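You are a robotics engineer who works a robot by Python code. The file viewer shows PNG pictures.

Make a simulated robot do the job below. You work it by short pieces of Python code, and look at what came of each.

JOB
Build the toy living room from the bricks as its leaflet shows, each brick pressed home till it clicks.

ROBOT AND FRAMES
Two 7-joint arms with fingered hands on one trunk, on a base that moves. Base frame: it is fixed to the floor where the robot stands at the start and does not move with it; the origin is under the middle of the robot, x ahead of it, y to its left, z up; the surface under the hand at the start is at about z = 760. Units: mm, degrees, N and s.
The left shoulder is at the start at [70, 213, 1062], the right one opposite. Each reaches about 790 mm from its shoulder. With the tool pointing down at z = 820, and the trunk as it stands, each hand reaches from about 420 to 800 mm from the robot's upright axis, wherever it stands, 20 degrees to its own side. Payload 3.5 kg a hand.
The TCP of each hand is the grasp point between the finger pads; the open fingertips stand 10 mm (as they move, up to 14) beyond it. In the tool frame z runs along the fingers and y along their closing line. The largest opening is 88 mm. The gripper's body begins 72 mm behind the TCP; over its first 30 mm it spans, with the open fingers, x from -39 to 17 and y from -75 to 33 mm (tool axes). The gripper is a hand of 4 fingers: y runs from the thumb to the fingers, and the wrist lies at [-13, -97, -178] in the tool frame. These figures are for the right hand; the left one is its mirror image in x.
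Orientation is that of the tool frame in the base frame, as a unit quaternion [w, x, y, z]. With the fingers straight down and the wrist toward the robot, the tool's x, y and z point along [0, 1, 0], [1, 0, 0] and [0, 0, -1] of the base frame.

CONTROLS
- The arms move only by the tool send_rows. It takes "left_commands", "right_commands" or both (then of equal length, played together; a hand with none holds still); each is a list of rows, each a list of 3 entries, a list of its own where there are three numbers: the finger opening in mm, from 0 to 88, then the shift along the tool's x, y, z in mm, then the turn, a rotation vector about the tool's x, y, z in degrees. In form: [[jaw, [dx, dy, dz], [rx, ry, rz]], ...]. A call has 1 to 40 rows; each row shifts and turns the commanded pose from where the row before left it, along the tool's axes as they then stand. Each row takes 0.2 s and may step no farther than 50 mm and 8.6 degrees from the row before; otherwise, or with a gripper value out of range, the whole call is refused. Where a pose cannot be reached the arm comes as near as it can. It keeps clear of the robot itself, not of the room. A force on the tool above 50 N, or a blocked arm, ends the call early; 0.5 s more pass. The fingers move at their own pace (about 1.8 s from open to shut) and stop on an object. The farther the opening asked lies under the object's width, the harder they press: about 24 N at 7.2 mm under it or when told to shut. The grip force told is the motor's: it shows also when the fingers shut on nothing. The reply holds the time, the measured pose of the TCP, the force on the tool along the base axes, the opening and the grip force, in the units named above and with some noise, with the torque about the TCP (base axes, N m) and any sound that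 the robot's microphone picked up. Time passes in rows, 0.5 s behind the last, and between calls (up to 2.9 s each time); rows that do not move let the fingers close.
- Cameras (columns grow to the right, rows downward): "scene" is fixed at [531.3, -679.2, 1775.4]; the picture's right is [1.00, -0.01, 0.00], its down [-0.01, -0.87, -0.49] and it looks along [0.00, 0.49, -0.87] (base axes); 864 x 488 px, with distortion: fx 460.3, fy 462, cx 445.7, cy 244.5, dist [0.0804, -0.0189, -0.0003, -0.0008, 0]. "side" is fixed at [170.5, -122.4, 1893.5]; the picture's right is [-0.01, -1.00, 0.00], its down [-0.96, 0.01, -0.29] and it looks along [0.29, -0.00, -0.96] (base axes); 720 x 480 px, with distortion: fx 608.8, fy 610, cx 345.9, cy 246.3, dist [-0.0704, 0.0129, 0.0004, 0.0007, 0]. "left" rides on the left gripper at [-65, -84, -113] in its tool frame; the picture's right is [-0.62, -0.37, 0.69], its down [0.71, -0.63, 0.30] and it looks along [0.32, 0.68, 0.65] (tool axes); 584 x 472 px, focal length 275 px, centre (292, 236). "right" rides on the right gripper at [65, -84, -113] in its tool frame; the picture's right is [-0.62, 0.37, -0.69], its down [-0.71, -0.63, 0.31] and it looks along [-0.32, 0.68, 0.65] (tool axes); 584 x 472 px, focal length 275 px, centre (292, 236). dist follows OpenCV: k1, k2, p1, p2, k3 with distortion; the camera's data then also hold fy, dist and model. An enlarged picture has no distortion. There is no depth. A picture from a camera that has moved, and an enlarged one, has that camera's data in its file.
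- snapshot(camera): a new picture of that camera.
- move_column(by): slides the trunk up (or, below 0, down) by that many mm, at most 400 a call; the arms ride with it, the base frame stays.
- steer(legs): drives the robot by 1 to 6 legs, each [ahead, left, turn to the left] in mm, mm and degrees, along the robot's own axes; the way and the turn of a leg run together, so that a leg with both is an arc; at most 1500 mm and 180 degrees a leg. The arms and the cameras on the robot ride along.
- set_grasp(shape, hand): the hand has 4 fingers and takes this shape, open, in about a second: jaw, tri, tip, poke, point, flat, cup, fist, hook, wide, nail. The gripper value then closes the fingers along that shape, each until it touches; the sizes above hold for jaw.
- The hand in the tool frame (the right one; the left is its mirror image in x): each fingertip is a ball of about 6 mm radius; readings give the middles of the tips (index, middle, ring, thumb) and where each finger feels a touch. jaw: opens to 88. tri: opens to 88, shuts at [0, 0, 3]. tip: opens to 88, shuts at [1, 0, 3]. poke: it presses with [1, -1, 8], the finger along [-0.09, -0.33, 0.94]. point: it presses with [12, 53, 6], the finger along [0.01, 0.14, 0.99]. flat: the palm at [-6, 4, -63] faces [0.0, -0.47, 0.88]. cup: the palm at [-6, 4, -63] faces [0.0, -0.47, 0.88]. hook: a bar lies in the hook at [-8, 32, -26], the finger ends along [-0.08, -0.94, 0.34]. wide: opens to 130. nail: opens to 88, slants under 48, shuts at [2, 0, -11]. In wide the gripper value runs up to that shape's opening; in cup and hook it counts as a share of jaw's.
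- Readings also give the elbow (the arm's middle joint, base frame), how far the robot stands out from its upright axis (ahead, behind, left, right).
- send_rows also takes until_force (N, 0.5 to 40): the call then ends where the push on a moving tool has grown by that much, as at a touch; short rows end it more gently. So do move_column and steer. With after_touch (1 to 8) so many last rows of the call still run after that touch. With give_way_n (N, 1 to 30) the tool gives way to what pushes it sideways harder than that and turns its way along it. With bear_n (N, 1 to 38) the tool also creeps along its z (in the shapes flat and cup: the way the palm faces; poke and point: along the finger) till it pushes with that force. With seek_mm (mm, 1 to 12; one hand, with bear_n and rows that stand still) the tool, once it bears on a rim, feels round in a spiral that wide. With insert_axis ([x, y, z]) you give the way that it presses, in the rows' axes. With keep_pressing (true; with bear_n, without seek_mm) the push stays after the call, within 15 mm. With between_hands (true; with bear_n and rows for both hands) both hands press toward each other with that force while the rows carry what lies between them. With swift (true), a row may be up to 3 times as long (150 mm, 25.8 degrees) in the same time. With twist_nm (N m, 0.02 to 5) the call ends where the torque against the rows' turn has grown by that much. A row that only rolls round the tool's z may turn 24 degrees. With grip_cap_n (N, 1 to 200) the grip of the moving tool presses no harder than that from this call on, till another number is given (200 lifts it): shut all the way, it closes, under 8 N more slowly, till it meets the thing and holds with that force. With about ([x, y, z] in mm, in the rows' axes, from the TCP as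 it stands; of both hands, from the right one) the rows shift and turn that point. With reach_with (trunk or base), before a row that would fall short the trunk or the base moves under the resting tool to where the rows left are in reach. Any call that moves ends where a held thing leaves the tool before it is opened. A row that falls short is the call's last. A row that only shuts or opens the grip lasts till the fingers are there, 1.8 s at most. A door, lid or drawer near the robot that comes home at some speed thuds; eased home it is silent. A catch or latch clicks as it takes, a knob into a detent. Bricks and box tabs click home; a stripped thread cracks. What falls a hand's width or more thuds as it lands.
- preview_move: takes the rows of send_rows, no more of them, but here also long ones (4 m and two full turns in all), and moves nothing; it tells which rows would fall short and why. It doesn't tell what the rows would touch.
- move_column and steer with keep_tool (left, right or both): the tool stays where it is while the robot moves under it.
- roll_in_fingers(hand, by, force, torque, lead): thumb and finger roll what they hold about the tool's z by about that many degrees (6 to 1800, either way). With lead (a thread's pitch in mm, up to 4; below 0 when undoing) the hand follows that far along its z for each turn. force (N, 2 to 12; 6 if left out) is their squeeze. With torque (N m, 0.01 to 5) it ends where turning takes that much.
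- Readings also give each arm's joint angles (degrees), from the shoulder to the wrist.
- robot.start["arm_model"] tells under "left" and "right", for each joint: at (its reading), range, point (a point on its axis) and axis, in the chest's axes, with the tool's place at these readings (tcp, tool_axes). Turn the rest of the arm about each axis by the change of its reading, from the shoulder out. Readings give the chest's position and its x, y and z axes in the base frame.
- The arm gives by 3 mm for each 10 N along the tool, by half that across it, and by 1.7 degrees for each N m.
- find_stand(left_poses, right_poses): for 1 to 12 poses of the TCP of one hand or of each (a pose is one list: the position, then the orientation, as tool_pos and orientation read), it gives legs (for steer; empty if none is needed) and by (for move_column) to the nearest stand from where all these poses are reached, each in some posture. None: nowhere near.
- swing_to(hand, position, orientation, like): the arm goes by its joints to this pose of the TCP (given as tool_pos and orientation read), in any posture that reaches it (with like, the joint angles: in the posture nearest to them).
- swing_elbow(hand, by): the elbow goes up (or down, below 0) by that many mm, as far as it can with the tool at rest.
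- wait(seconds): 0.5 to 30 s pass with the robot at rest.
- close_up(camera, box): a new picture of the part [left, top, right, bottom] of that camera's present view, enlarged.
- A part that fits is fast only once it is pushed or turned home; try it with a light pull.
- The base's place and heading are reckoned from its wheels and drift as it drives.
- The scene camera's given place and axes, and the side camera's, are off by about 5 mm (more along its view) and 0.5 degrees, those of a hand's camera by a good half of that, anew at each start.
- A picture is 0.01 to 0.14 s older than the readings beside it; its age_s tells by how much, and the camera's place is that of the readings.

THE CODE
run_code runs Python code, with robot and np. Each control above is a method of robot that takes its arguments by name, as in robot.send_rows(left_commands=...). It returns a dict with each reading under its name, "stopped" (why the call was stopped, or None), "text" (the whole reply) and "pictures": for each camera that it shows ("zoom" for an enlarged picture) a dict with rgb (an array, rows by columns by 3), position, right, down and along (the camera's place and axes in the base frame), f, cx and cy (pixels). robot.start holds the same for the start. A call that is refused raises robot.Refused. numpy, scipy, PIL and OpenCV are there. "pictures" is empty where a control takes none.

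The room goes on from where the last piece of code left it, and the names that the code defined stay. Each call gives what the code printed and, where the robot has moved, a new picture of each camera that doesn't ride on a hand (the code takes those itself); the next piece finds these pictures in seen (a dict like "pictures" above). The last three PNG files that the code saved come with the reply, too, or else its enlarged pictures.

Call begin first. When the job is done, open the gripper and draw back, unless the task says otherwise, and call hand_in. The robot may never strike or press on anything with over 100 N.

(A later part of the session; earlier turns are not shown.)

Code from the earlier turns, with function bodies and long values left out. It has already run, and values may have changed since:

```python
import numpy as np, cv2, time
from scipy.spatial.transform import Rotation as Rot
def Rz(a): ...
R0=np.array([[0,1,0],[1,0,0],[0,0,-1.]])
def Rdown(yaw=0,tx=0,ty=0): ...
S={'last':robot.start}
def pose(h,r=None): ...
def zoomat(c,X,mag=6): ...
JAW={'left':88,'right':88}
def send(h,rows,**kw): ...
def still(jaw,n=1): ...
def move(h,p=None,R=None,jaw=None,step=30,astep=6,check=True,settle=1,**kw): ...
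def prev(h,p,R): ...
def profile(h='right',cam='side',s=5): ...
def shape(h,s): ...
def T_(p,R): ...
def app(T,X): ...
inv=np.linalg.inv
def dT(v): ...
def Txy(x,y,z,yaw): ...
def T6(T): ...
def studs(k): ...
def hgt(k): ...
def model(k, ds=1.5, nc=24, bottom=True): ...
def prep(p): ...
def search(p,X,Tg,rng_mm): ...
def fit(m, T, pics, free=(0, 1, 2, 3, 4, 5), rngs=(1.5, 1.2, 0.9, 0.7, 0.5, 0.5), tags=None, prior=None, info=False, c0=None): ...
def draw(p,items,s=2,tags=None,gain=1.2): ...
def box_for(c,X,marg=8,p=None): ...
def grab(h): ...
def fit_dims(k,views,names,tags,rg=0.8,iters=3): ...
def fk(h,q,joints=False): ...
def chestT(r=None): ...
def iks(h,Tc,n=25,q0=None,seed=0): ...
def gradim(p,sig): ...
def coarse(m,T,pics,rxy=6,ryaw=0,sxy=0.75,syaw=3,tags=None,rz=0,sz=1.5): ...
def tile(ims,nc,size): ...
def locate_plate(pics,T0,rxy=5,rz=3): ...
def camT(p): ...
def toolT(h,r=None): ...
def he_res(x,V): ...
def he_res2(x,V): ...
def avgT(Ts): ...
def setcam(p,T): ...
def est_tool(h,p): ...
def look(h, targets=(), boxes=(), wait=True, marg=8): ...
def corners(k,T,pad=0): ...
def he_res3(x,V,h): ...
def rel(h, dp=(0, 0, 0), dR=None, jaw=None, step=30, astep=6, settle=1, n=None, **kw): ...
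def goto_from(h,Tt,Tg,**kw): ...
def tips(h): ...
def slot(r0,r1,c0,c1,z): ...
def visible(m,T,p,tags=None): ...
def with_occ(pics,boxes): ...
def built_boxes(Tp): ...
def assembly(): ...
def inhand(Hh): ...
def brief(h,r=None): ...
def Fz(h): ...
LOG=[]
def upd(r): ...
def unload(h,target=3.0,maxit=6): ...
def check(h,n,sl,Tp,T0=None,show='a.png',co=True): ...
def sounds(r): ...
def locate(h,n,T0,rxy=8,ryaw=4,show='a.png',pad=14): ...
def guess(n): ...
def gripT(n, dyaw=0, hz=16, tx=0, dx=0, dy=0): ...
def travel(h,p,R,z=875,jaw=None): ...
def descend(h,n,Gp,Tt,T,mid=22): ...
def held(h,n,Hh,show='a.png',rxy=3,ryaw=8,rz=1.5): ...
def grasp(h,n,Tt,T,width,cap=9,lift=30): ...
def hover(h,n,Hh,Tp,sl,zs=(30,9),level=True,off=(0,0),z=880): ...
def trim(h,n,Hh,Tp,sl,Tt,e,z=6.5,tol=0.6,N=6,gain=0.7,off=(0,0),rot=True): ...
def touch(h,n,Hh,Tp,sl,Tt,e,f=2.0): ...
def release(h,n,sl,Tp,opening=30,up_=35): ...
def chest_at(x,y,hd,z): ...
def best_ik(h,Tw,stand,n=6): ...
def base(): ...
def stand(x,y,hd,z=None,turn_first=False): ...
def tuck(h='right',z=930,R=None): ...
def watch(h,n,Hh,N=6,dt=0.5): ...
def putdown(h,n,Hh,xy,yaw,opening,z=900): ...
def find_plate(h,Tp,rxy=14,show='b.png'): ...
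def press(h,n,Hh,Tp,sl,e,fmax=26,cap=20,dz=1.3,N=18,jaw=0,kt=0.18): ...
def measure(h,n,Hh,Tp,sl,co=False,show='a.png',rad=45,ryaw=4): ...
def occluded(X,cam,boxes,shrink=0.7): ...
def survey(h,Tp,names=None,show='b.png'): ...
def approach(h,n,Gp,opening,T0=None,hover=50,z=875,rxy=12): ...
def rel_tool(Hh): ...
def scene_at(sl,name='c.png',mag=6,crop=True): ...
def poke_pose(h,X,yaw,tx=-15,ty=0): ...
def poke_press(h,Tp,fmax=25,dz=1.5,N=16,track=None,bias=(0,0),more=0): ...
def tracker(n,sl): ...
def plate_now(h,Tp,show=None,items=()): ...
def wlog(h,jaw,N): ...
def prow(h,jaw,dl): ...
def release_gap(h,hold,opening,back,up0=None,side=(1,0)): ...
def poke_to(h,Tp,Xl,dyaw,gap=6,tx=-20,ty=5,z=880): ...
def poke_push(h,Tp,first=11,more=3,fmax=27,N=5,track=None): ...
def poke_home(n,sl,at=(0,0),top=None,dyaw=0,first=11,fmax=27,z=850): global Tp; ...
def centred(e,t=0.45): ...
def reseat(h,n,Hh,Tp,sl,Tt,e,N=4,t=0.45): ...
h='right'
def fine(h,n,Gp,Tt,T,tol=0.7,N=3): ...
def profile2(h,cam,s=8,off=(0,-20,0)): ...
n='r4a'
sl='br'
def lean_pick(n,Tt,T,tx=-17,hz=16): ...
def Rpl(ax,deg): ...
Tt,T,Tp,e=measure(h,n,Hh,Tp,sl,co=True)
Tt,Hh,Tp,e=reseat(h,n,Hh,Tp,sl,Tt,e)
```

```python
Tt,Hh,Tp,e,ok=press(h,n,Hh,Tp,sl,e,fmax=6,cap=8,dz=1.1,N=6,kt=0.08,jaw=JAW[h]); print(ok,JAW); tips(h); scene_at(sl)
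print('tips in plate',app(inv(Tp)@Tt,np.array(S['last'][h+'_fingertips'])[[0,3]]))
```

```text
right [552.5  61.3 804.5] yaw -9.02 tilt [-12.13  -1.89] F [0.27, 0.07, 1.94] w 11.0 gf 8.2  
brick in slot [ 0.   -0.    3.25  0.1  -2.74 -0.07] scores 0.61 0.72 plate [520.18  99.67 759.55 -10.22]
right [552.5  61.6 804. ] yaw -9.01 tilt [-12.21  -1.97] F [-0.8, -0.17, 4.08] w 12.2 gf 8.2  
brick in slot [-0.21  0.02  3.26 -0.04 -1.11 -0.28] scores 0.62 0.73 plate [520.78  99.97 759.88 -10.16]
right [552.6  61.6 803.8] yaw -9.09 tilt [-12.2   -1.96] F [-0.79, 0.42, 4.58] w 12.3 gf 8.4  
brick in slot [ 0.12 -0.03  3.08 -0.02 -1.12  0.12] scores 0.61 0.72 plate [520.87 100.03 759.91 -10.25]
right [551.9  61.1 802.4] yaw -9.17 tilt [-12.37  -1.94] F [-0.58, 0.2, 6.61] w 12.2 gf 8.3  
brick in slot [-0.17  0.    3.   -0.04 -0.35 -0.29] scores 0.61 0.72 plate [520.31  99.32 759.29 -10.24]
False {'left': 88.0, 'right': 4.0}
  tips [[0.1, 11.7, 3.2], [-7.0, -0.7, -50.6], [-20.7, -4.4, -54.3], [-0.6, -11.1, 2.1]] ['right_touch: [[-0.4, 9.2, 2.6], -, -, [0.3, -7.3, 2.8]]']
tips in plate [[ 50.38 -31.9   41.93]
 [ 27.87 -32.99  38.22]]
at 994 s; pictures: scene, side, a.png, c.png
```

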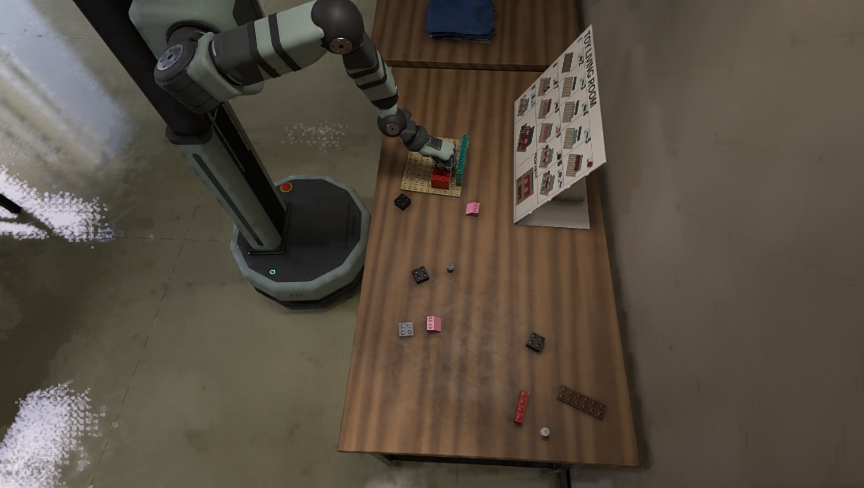

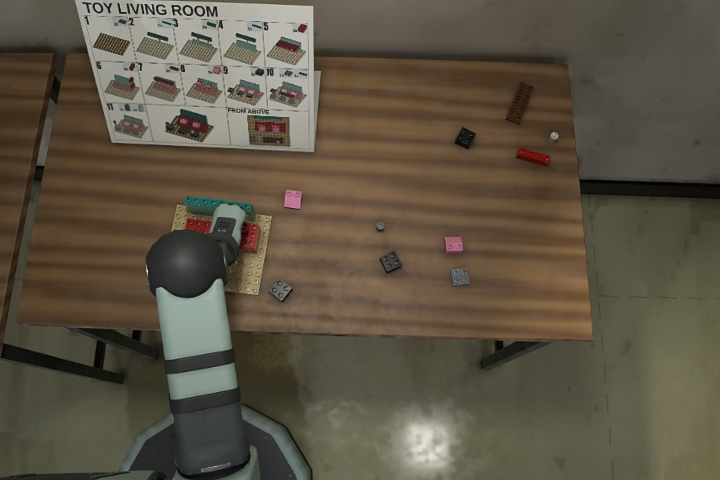

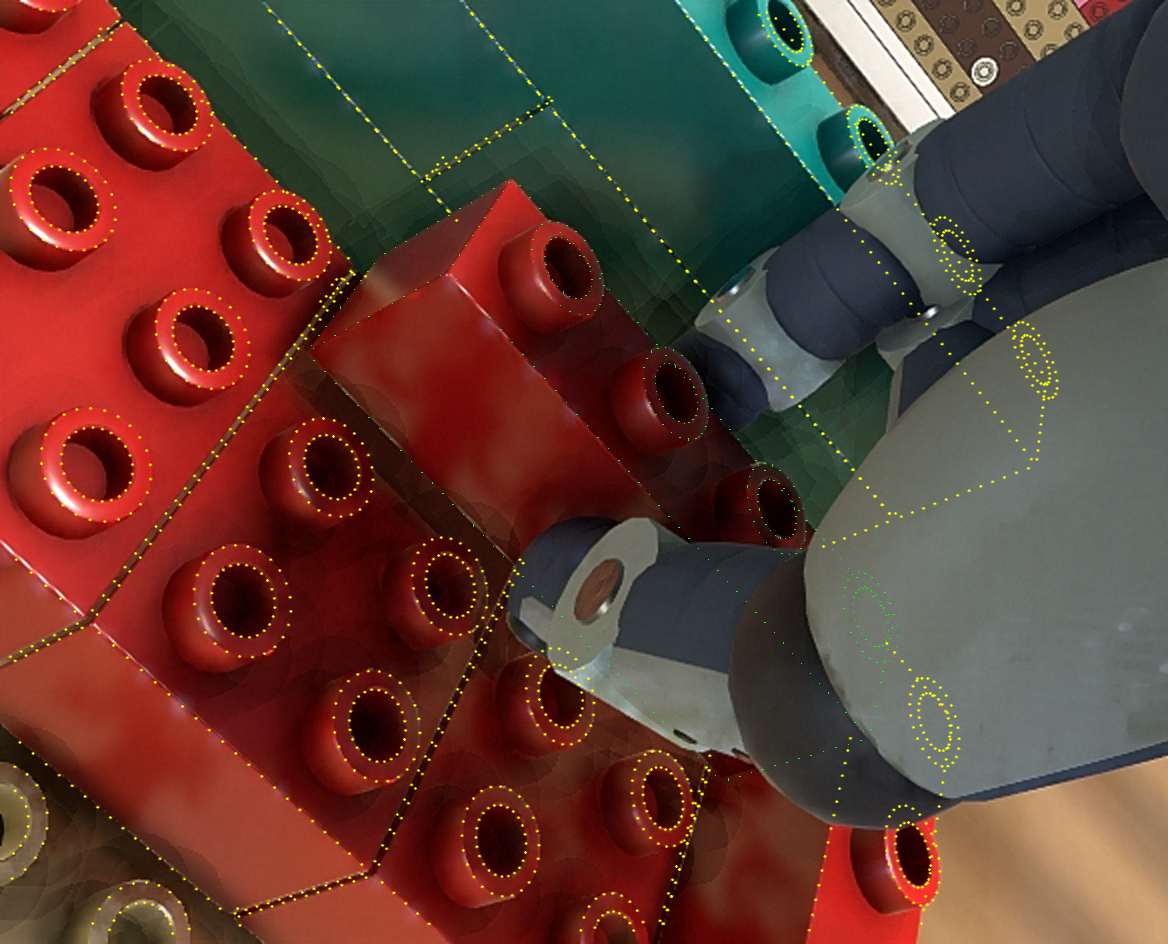

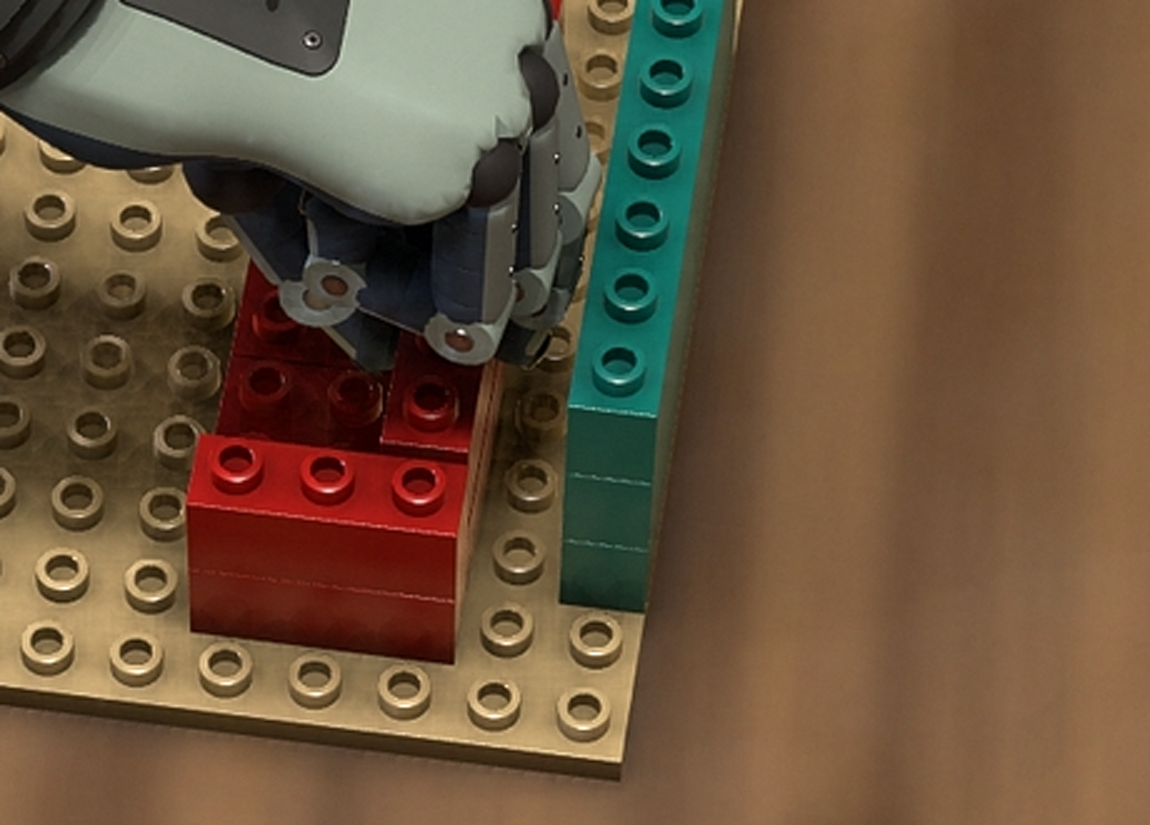

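```python
release_gap(h,JAW[h],17,0.9,side=(1,0))
Tt,T,Tp,e=check(h,n,sl,Tp); print(LOG[-2:]); scene_at(sl)
```

```text
right [550.8  60.6 802.5] yaw -9.08 tilt [-11.97  -2.06] F [0.27, 0.06, 0.25] w 16.2 gf 0.1  
  tips [[0.7, 15.1, 4.1], [-7.0, -0.7, -50.6], [-20.7, -4.4, -54.3], [-0.1, -13.5, 2.6]] []
right [544.7  61.5 849.5] yaw -9.18 tilt [-12.05  -1.97] F [0.7, 0.9, 0.1] w 20.1 gf 0.1  
  tips [[-0.3, 13.2, 3.4], [-7.4, -4.0, -40.8], [-21.2, -6.0, -47.0], [-0.3, -15.5, 2.5]] []
brick in slot [ 0.09 -0.02  2.98 -0.05 -1.25  0.02] scores 0.72 0.75 plate [519.64  98.91 758.8  -10.33]
[(867.7, ['heard: click']), (916.4, ['heard: click'])]
at 999 s; pictures: scene, side, a.png, c.png
```

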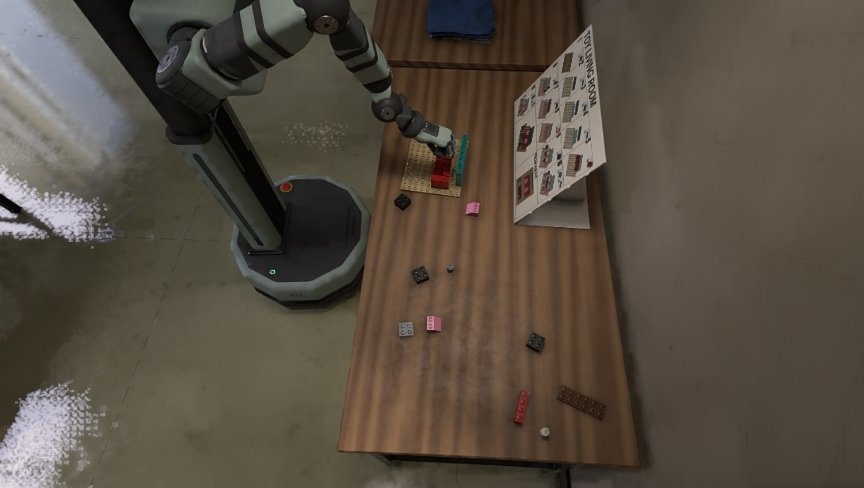

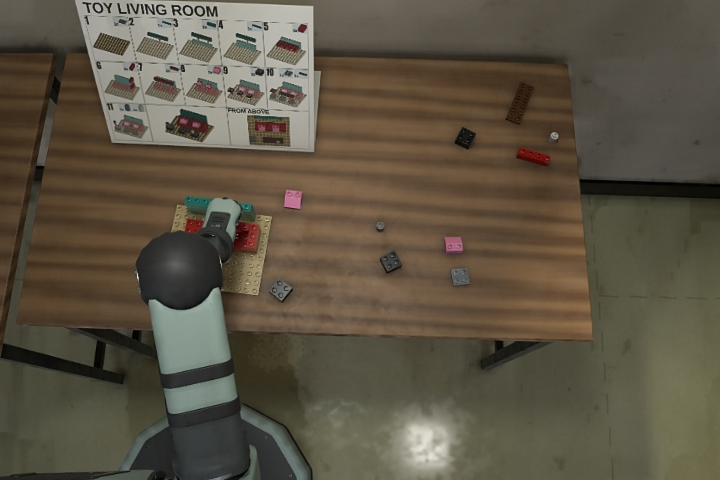

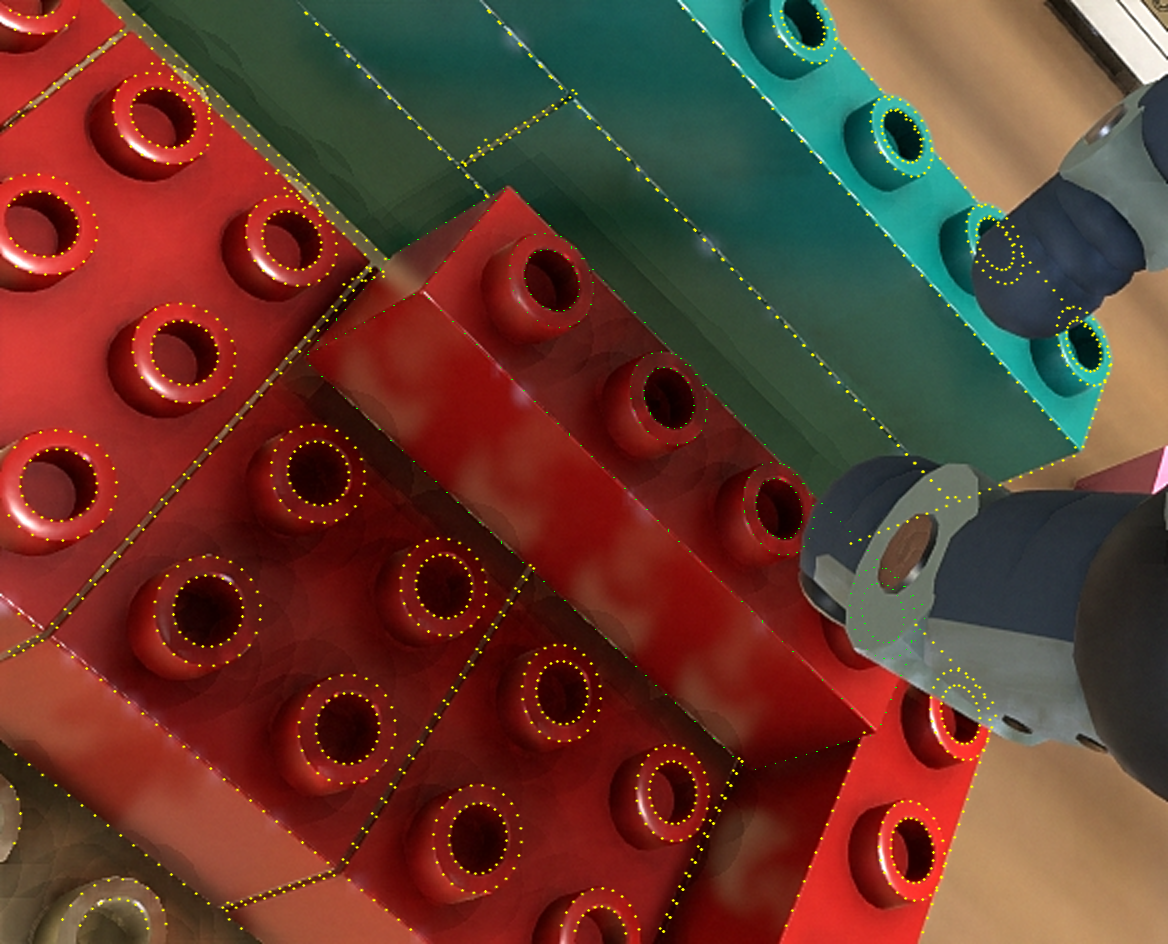

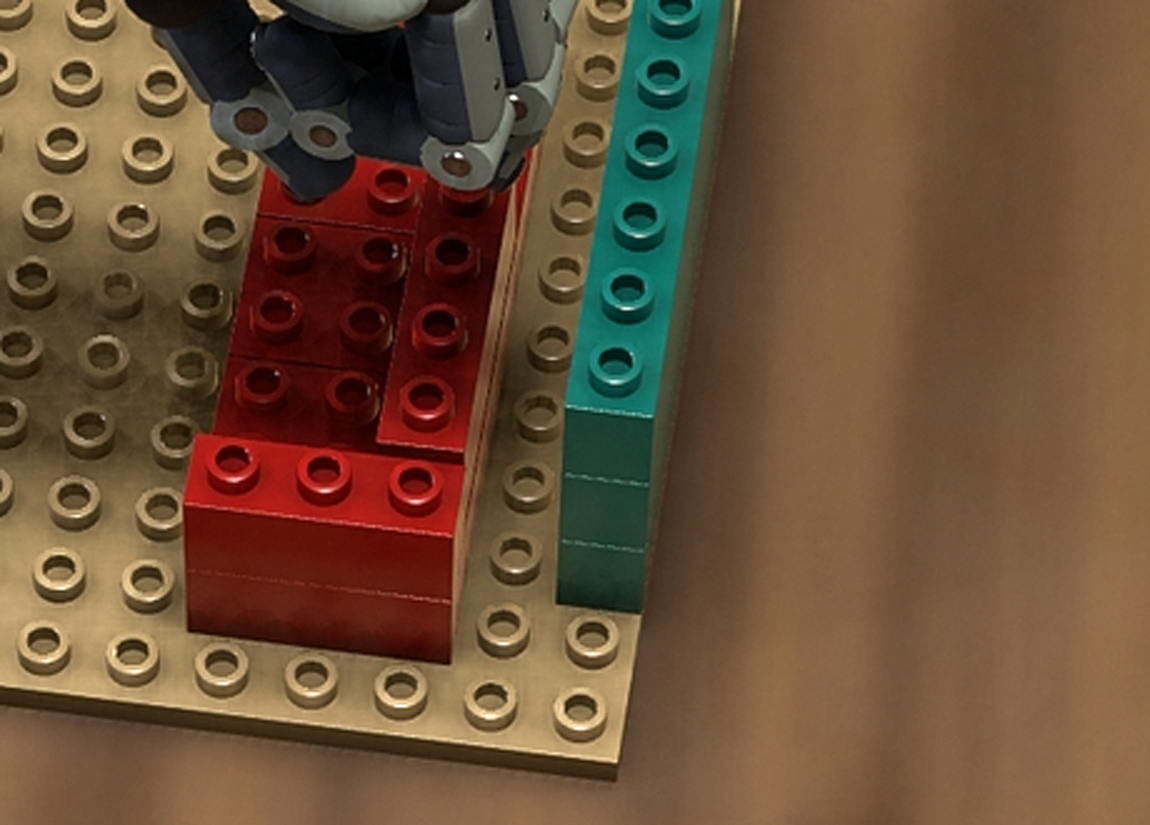

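```python
ok=poke_home(n,sl,at=(-0.2,0),top=19.2+3+3.2,first=9,fmax=22,z=870); print(ok); scene_at(sl)
```

```text
plate [520.34  98.39 759.83 -10.26] 0.87 index tip in plate [ 40.15 -32.44  70.02]
plate [519.47  99.07 759.37 -10.32] 0.87 index tip in plate [ 40.74 -32.45  59.02]
plate [519.48  99.01 759.35 -10.32] 0.86 index tip in plate [ 40.74 -32.48  59.06]
plate [520.2   99.8  760.06 -10.31] 0.86 index tip in plate [ 39.56 -31.78  59.52]
right [550.   59.3 815.4] yaw -9.99 tilt [-20.03   4.7 ] F [-0.1, -0.2, 1.2] w 0.0 gf 0.1 STOP: stopped in row 10 (right hand): the force on the tool changed by as much as was asked; the 
  tips [[1.4, 0.1, 1.2], [-6.6, -2.7, -39.5], [-21.0, -5.8, -46.8], [5.1, -3.1, -34.1]] ['right_touch: [[0.6, -1.2, 4.3], -, -, -]']
right [551.4  60.4 811.4] yaw -10.11 tilt [-20.27   4.82] F [-0.63, 0.2, 8.48] w 0.0 gf 0.0  
  tips [[2.4, 1.1, 2.5], [-6.6, -2.7, -39.5], [-21.0, -5.8, -46.8], [5.1, -3.1, -34.1]] ['right_touch: [[1.9, 0.4, 4.1], -, -, -]']
  ** t=1014.1 ['heard: click']
right [551.3  60.4 811.1] yaw -10.09 tilt [-20.59   5.01] F [0.11, -0.11, 13.7] w 0.0 gf 0.0  ['heard: click']
  tips [[1.5, 0.4, 2.8], [-6.6, -2.7, -39.5], [-21.0, -5.8, -46.8], [5.1, -3.1, -34.1]] ['right_touch: [[2.6, 2.1, 5.5], -, -, -]']
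right [551.   56.5 854.3] yaw -10.00 tilt [-19.95   4.77] F [1.3, -0.6, -0.4] w 0.0 gf 0.1  
plate [518.58  98.47 758.65 -10.52] 0.81 index tip in plate [ 39.94 -33.22  92.56]
       br [-0.02  0.05 -0.07  0.29  0.24  0.19] 0.76
[['heard: click']]
True
at 1016 s; pictures: scene, side, a.png, c.png
```

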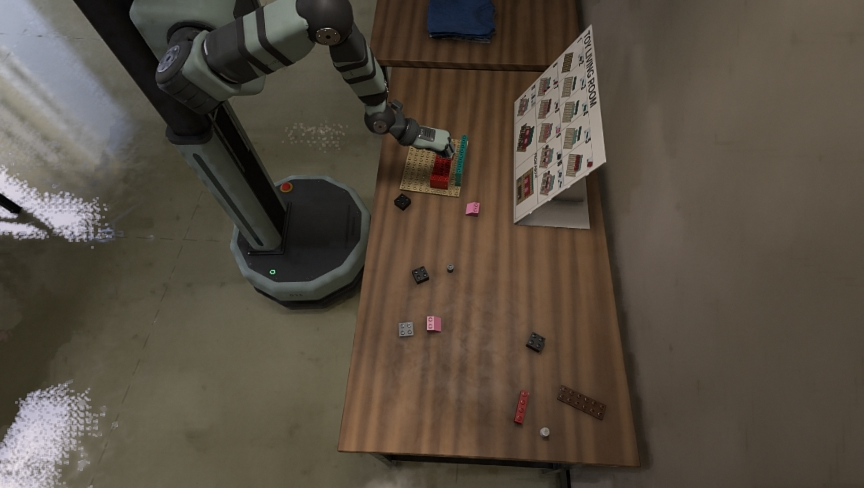

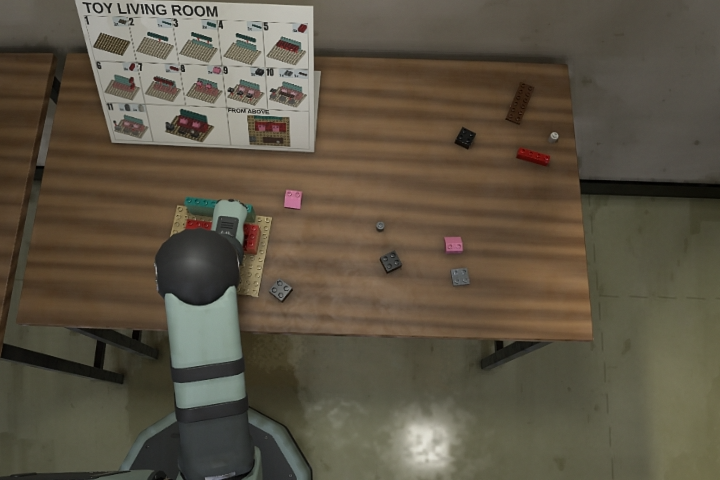

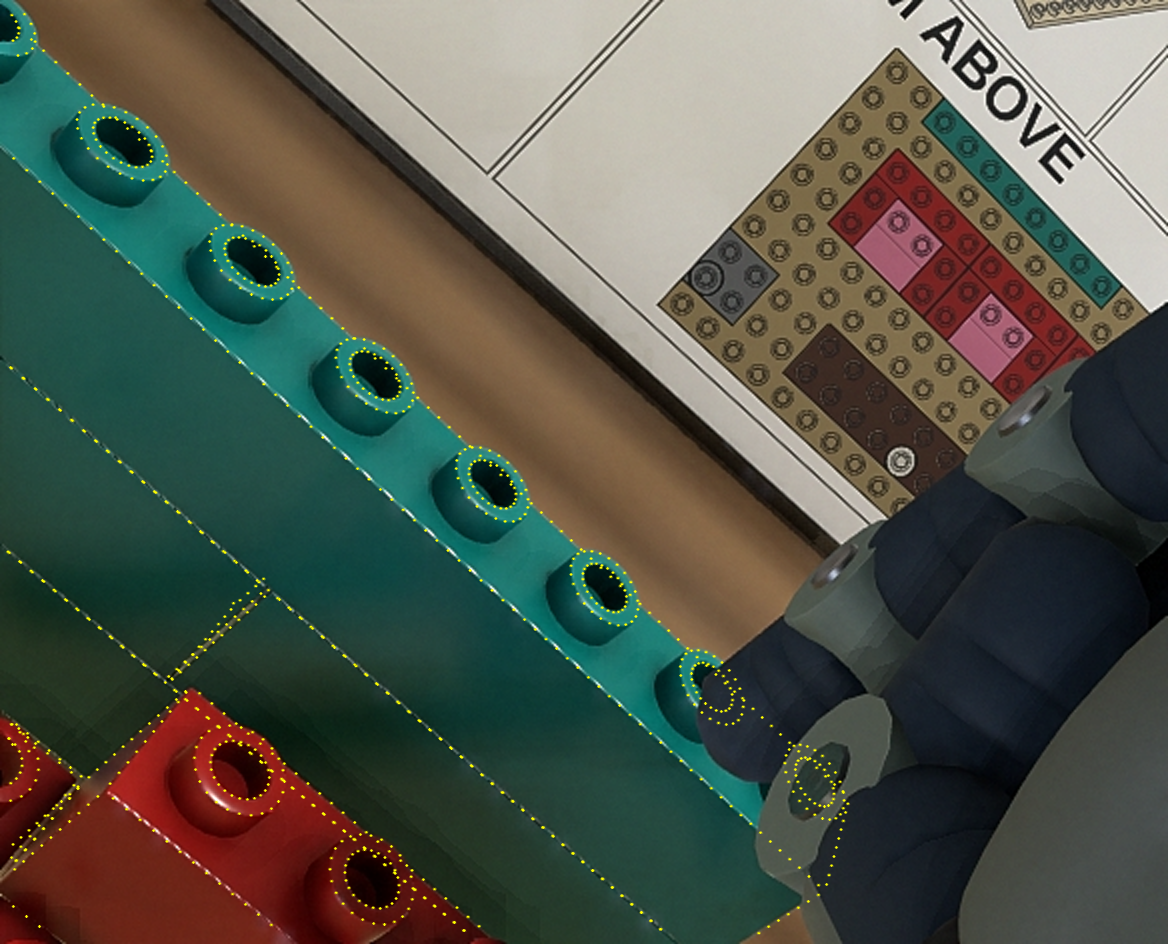

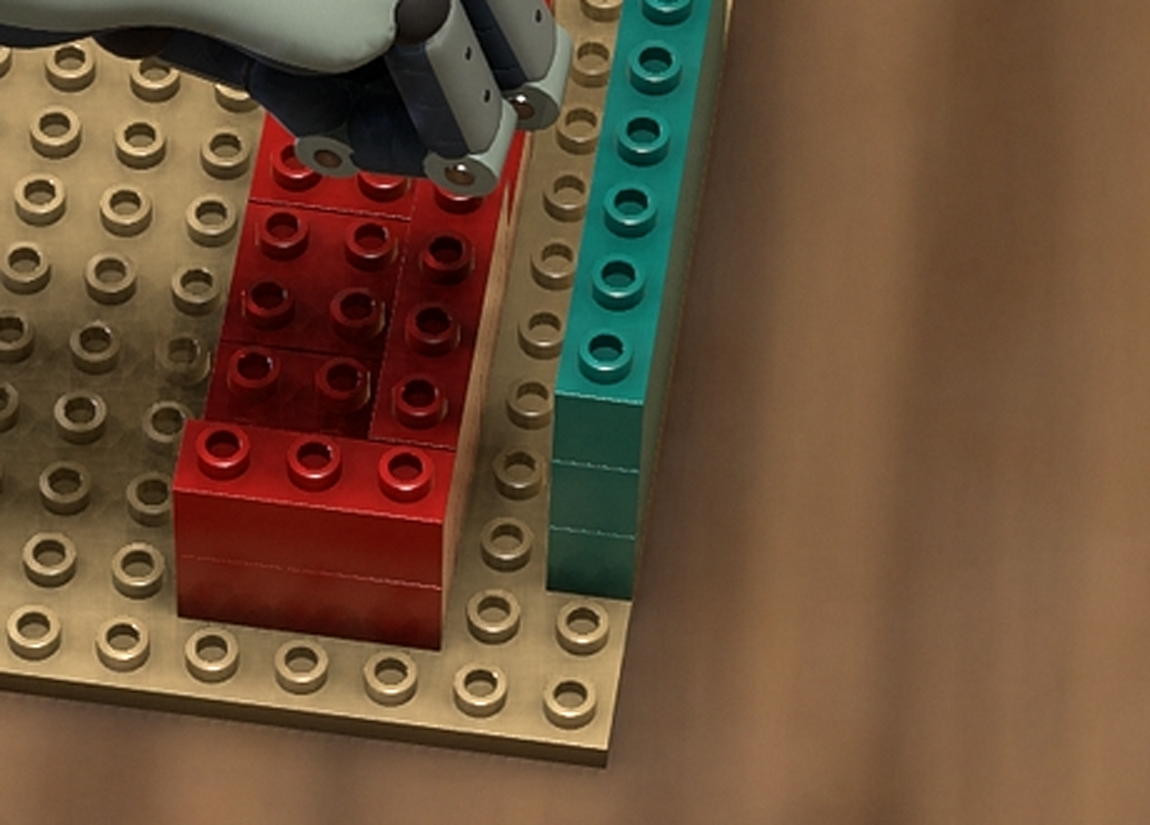

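```python
move(h,[500,30,910],Rdown(-9,-12)); shape(h,'tip'); send(h,still(34,6))
stand(0,-200,0,1140)
n='r4b'; sl='bl'
Gp=gripT(n,0,16,tx=-18,dy=-0.8)
OFF=np.array([-7.,-22.])
Tt,T=approach(h,n,Gp,34,z=880,rxy=16); brief(h)
```

```text
base [   7.8 -202.2   -0.5] None
r4b at [ 682.41 -537.38  759.26    0.      0.    -19.95] scores 0.53 0.78
offset from survey [-14.49 -26.64] joints [105.7, 13.5, 5.2, 71.7, 9.9, 21.7, -0.2]
right [ 691.6 -530.7  823.6] yaw -17.67 tilt [-18.     0.24] F [-0.34, 0.29, 0.06] w 33.0 gf 0.0
at 1027 s; pictures: scene, side, a.png
```

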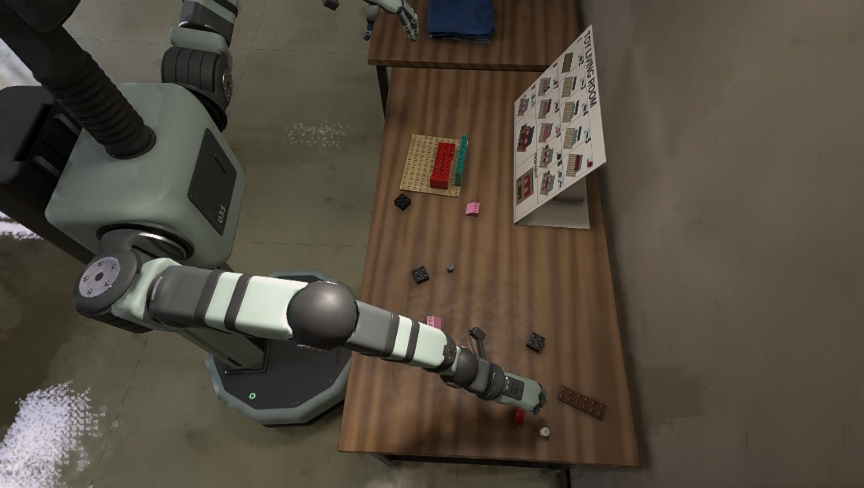

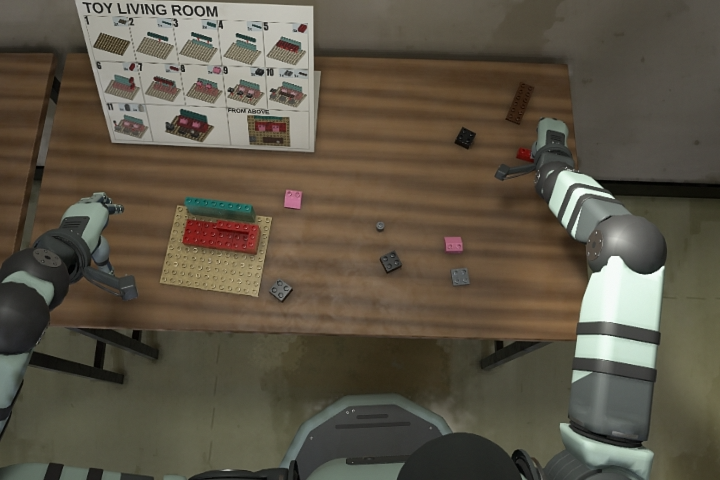

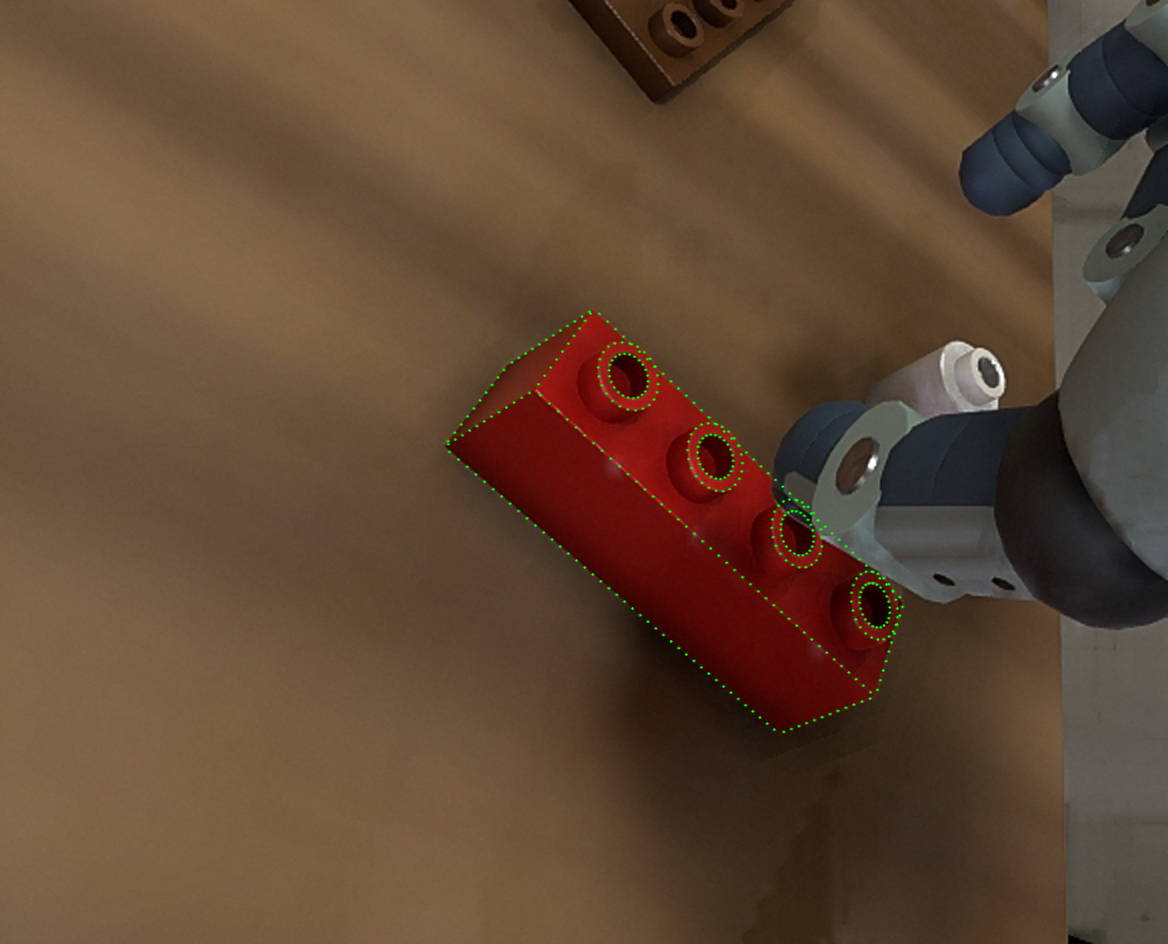

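```python
OFF=np.array([-14.,-26.])
Hh=lean_pick(n,Tt,T,tx=-18,hz=16.2)
lean=Rot.from_matrix(R0.T@inv(Hh)[:3,:3]).as_rotvec(degrees=True)
assert -16<lean[0]<-8 and abs(lean[2])<5, lean
p0,R=pose(h); move(h,[p0[0],p0[1],890]); move(h,[505,-370,900],Rdown(-9,-11))
stand(0,228,0,1140)
move(h,[500,70,900],Rdown(-9,-11)); brief(h)
Hh=held(h,n,Hh); rel_tool(Hh)
Tp=find_plate('right',Tp)
print(S['last']['right_joint angles'])
```

```text
r4b at [ 681.67 -537.72  759.36    0.      0.    -19.95] scores 0.33 0.60
right [ 681.2 -537.   778.5] yaw -20.11 tilt [-17.84   0.02] F [-0.6, 0.2, 0.8] w 24.5 gf 0.0  
r4b at [ 682.44 -537.63  758.93    0.      0.    -20.26] scores 0.33 0.57
grip error (brick frame) [ 0.03 -0.42  1.28]
r4b at [ 681.89 -538.19  758.71    0.      0.    -20.32] scores 0.33 0.58
grip error [-0.02  0.21  0.51]
  tips [[-0.3, 13.7, 3.9], [-7.1, -2.9, -43.9], [-21.4, -5.3, -50.5], [0.5, -13.5, 1.2]] ['right_touch: [[0.4, 8.1, 0.6], -, -, [0.0, -7.9, 3.2]]']
right [ 681.5 -537.5  775.3] yaw -20.11 tilt [-17.84   0.02] F [0.08, 0.32, 0.52] w 20.0 gf 3.3  
r4b at [ 685.52 -539.62  758.58    0.      0.    -19.63] scores 0.29 0.39
tool in brick [-3.9   0.   16.95]
right [ 681.7 -537.4  775.8] yaw -20.05 tilt [-18.01   0.04] F [-0.21, 0.24, 0.82] w 13.0 gf 8.0  
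  tips [[0.3, 12.3, 3.4], [-7.4, -1.8, -49.5], [-21.5, -3.3, -53.3], [-0.2, -12.4, 2.1]] ['right_touch: [[0.2, 7.8, 2.5], -, -, [-0.5, -8.6, 3.1]]']
held [ 685.17 -538.84  760.28   -0.17   -7.62  -19.16] score 0.62 tool in brick [-1.24 -0.42 15.81]
right [ 680.7 -537.7  803.8] yaw -20.05 tilt [-18.01   0.04] F [-0.4, -0.9, 0.1] w 12.9 gf 8.0  
held [ 685.08 -538.11  788.41   -0.26   -8.58  -19.75] score 0.60 tool in brick [-1.2  -0.34 16.11]
tool in brick [-1.2  -0.34 16.11] lean [-9.32  0.29  0.28]
  tips [[0.3, 12.3, 3.4], [-7.4, -1.8, -49.5], [-21.5, -3.3, -53.3], [-0.2, -12.4, 2.1]] ['right_touch: [[-0.3, 8.2, 1.9], -, -, [0.0, -8.4, 3.1]]']
tips in brick [[ 11.49  -0.09  14.75]
 [-13.09  -0.47  12.03]]
base [ -5.2 233.1  -1. ] None
right [499.3  69.7 899.1] yaw -9.20 tilt [-10.92  -0.1 ] F [-0.1, 1.1, -0.3] w 12.9 gf 8.3  
held [500.97  69.19 882.7   -0.26  -1.03  -8.67] score 0.58 tool in brick [-0.95 -0.56 15.9 ]
tool in brick [-0.95 -0.56 15.9 ] lean [-9.86  0.09  0.57]
plate [518.2  100.14 758.84   0.06   0.01 -10.83] moved [-0.38  1.67 -0.3 ] 0.55 0.69
[134.4, 0.5, 21.2, 124.9, 33.6, 33.7, 23.9]
at 1049 s; pictures: scene, side, a.png, b.png
```

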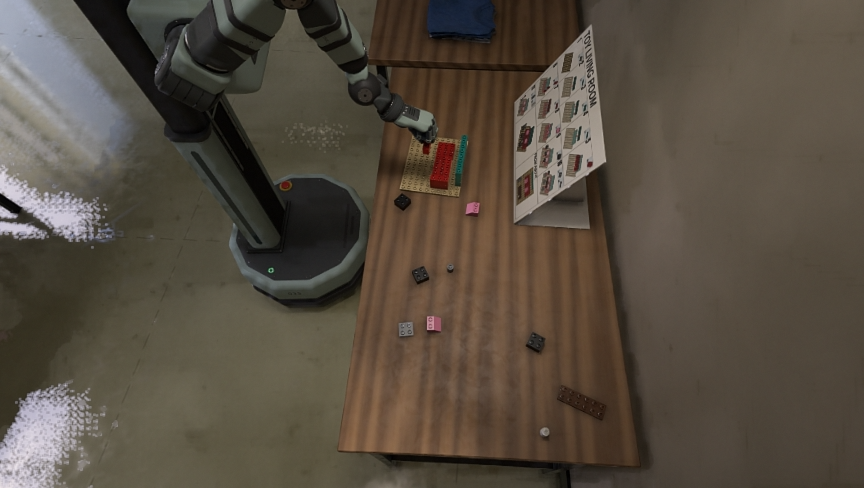

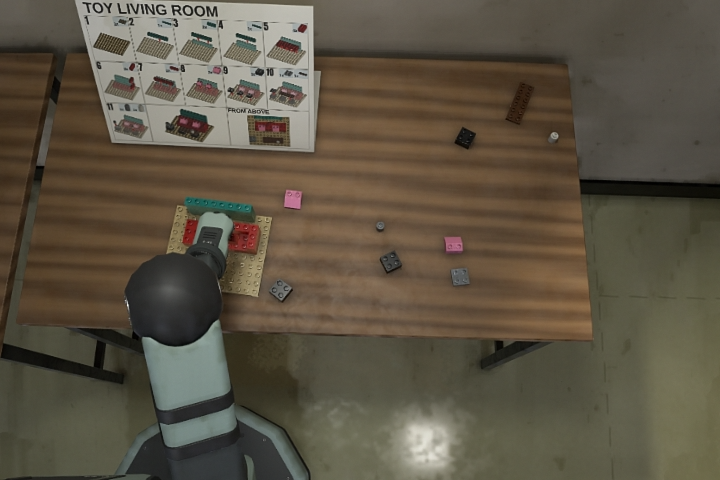

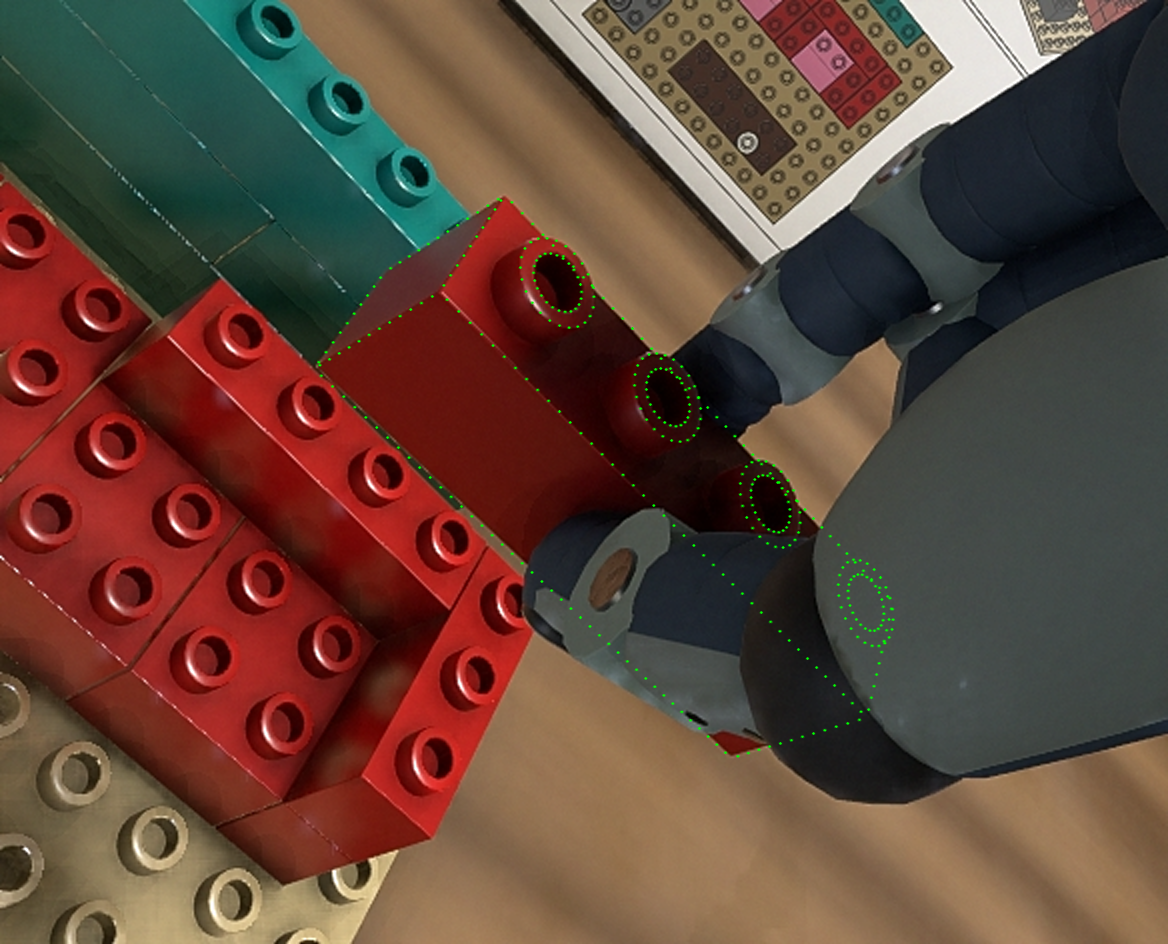

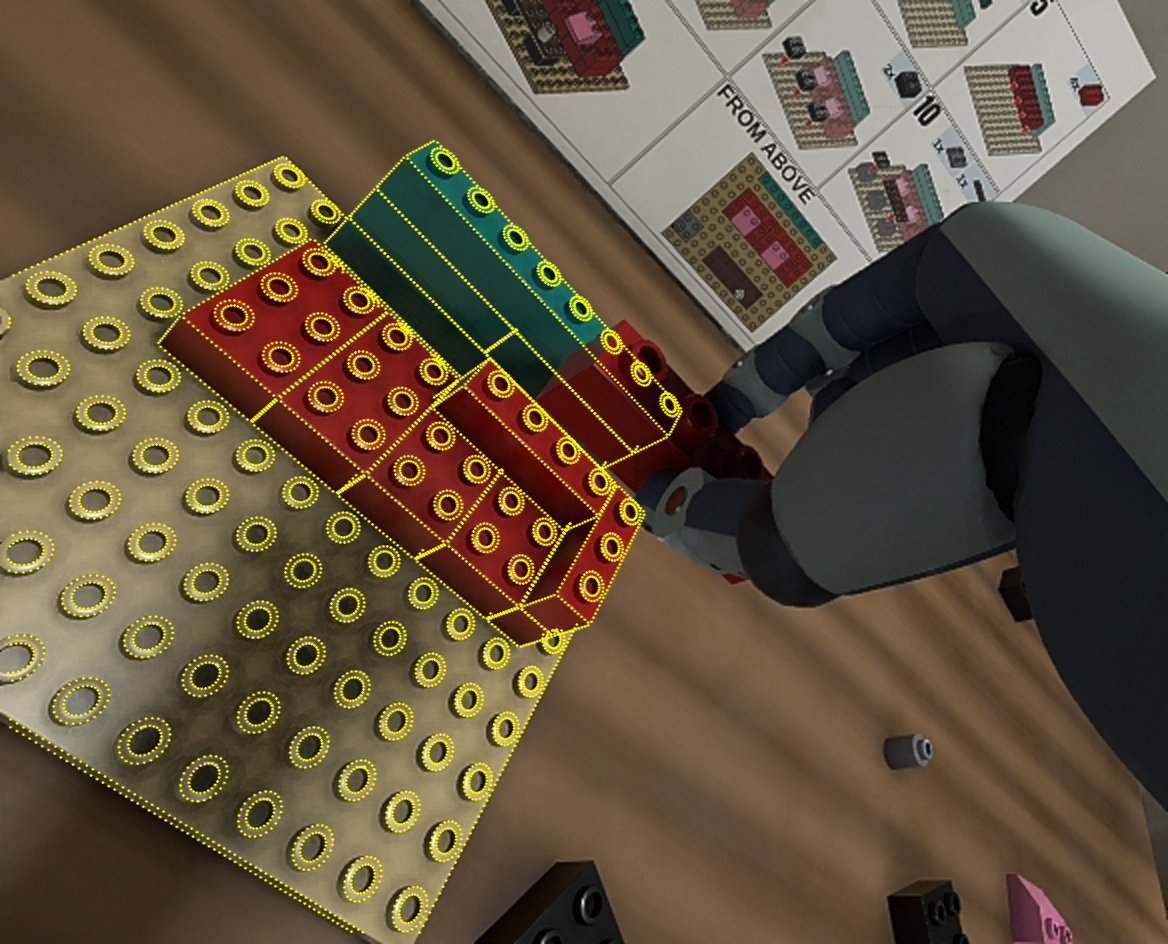

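```python
Tt,Hh,Tp,e=hover(h,n,Hh,Tp,sl,zs=(50,28,9),off=(-6,4.5),z=890)
rel(h,[0,0,0],Rpl(1,-2.6-e[4])@Rz(-e[5]*0.8),settle=2)
Tt,T,Tp,e=measure(h,n,Hh,Tp,sl,co=True); Hh=inv(Tt)@T
Tt,Hh,Tp,e=trim(h,n,Hh,Tp,sl,Tt,e,z=6.5,off=(0,0.3),tol=0.5,gain=0.6,N=7); brief(h); tips(h)
Tt,Hh,Tp,e=touch(h,n,Hh,Tp,sl,Tt,e); tips(h)
Tt,Hh,Tp,e=reseat(h,n,Hh,Tp,sl,Tt,e); tips(h); print(centred(e)); scene_at(sl)
```

```text
brick in slot [-4.88  5.23 48.27  0.04 -1.04 -0.17] scores 0.58 0.71 plate [518.29 100.13 759.93 -10.82]
right [557.1 129.4 831.4] yaw -11.16 tilt [-8.8   0.04] F [-0.4, -0.1, -0.1] w 12.7 gf 8.0  
brick in slot [-5.63  4.03 29.65 -0.16  0.41 -0.11] scores 0.60 0.69 plate [517.36 100.65 759.81 -10.83]
right [555.9 131.3 808.9] yaw -11.16 tilt [-9.28  0.09] F [-0.7, 0.1, 0.5] w 12.7 gf 7.8  
brick in slot [-6.46  5.14  8.28 -0.13 -0.3  -0.1 ] scores 0.58 0.69 plate [517.46 100.94 759.49 -10.83]
brick in slot [-6.83  5.64  8.74 -0.06 -2.62  0.41] scores 0.59 0.69 plate [517.75 100.27 759.19 -10.82]
brick in slot [-2.22  2.34  7.6  -0.01 -2.41  0.28] scores 0.57 0.69 plate [517.15 100.11 759.42 -10.85]
brick in slot [-1.05  1.35  6.89  0.03 -2.6   0.43] scores 0.60 0.69 plate [517.57 100.08 759.3  -10.84]
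brick in slot [-0.08  0.34  6.26 -0.05 -2.39  0.31] scores 0.59 0.70 plate [517.79 100.6  759.3  -10.83]
right [561.3 124.9 807.4] yaw -10.72 tilt [-11.46   0.34] F [0.27, 0.2, -0.08] w 12.7 gf 8.3  
  tips [[0.3, 12.3, 3.4], [-7.4, -1.8, -49.5], [-21.5, -3.3, -53.3], [-0.2, -12.4, 2.1]] ['right_touch: [[0.0, 8.1, 3.0], -, -, [0.3, -7.0, 2.3]]']
right [560.6 123.6 803.5] yaw -10.72 tilt [-11.46   0.34] F [0.1, 1.3, 0.1] w 13.0 gf 8.2 STOP: stopped in row 10 (right hand): the force on the tool changed by as much as was asked; the 
brick in slot [-0.17  0.03  3.5  -0.09 -2.63 -0.15] scores 0.59 0.70 plate [517.87  99.9  758.71 -10.87]
  tips [[0.3, 12.3, 3.4], [-7.4, -1.8, -49.5], [-21.5, -3.3, -53.3], [-0.2, -12.4, 2.1]] ['right_touch: [[-0.2, 7.1, 3.4], -, -, [0.7, -7.1, 2.7]]']
  tips [[0.3, 12.3, 3.4], [-7.4, -1.8, -49.5], [-21.5, -3.3, -53.3], [-0.2, -12.4, 2.1]] ['right_touch: [[-0.2, 7.1, 3.4], -, -, [0.7, -7.1, 2.7]]']
True
at 1064 s; pictures: scene, side, a.png, c.png
```

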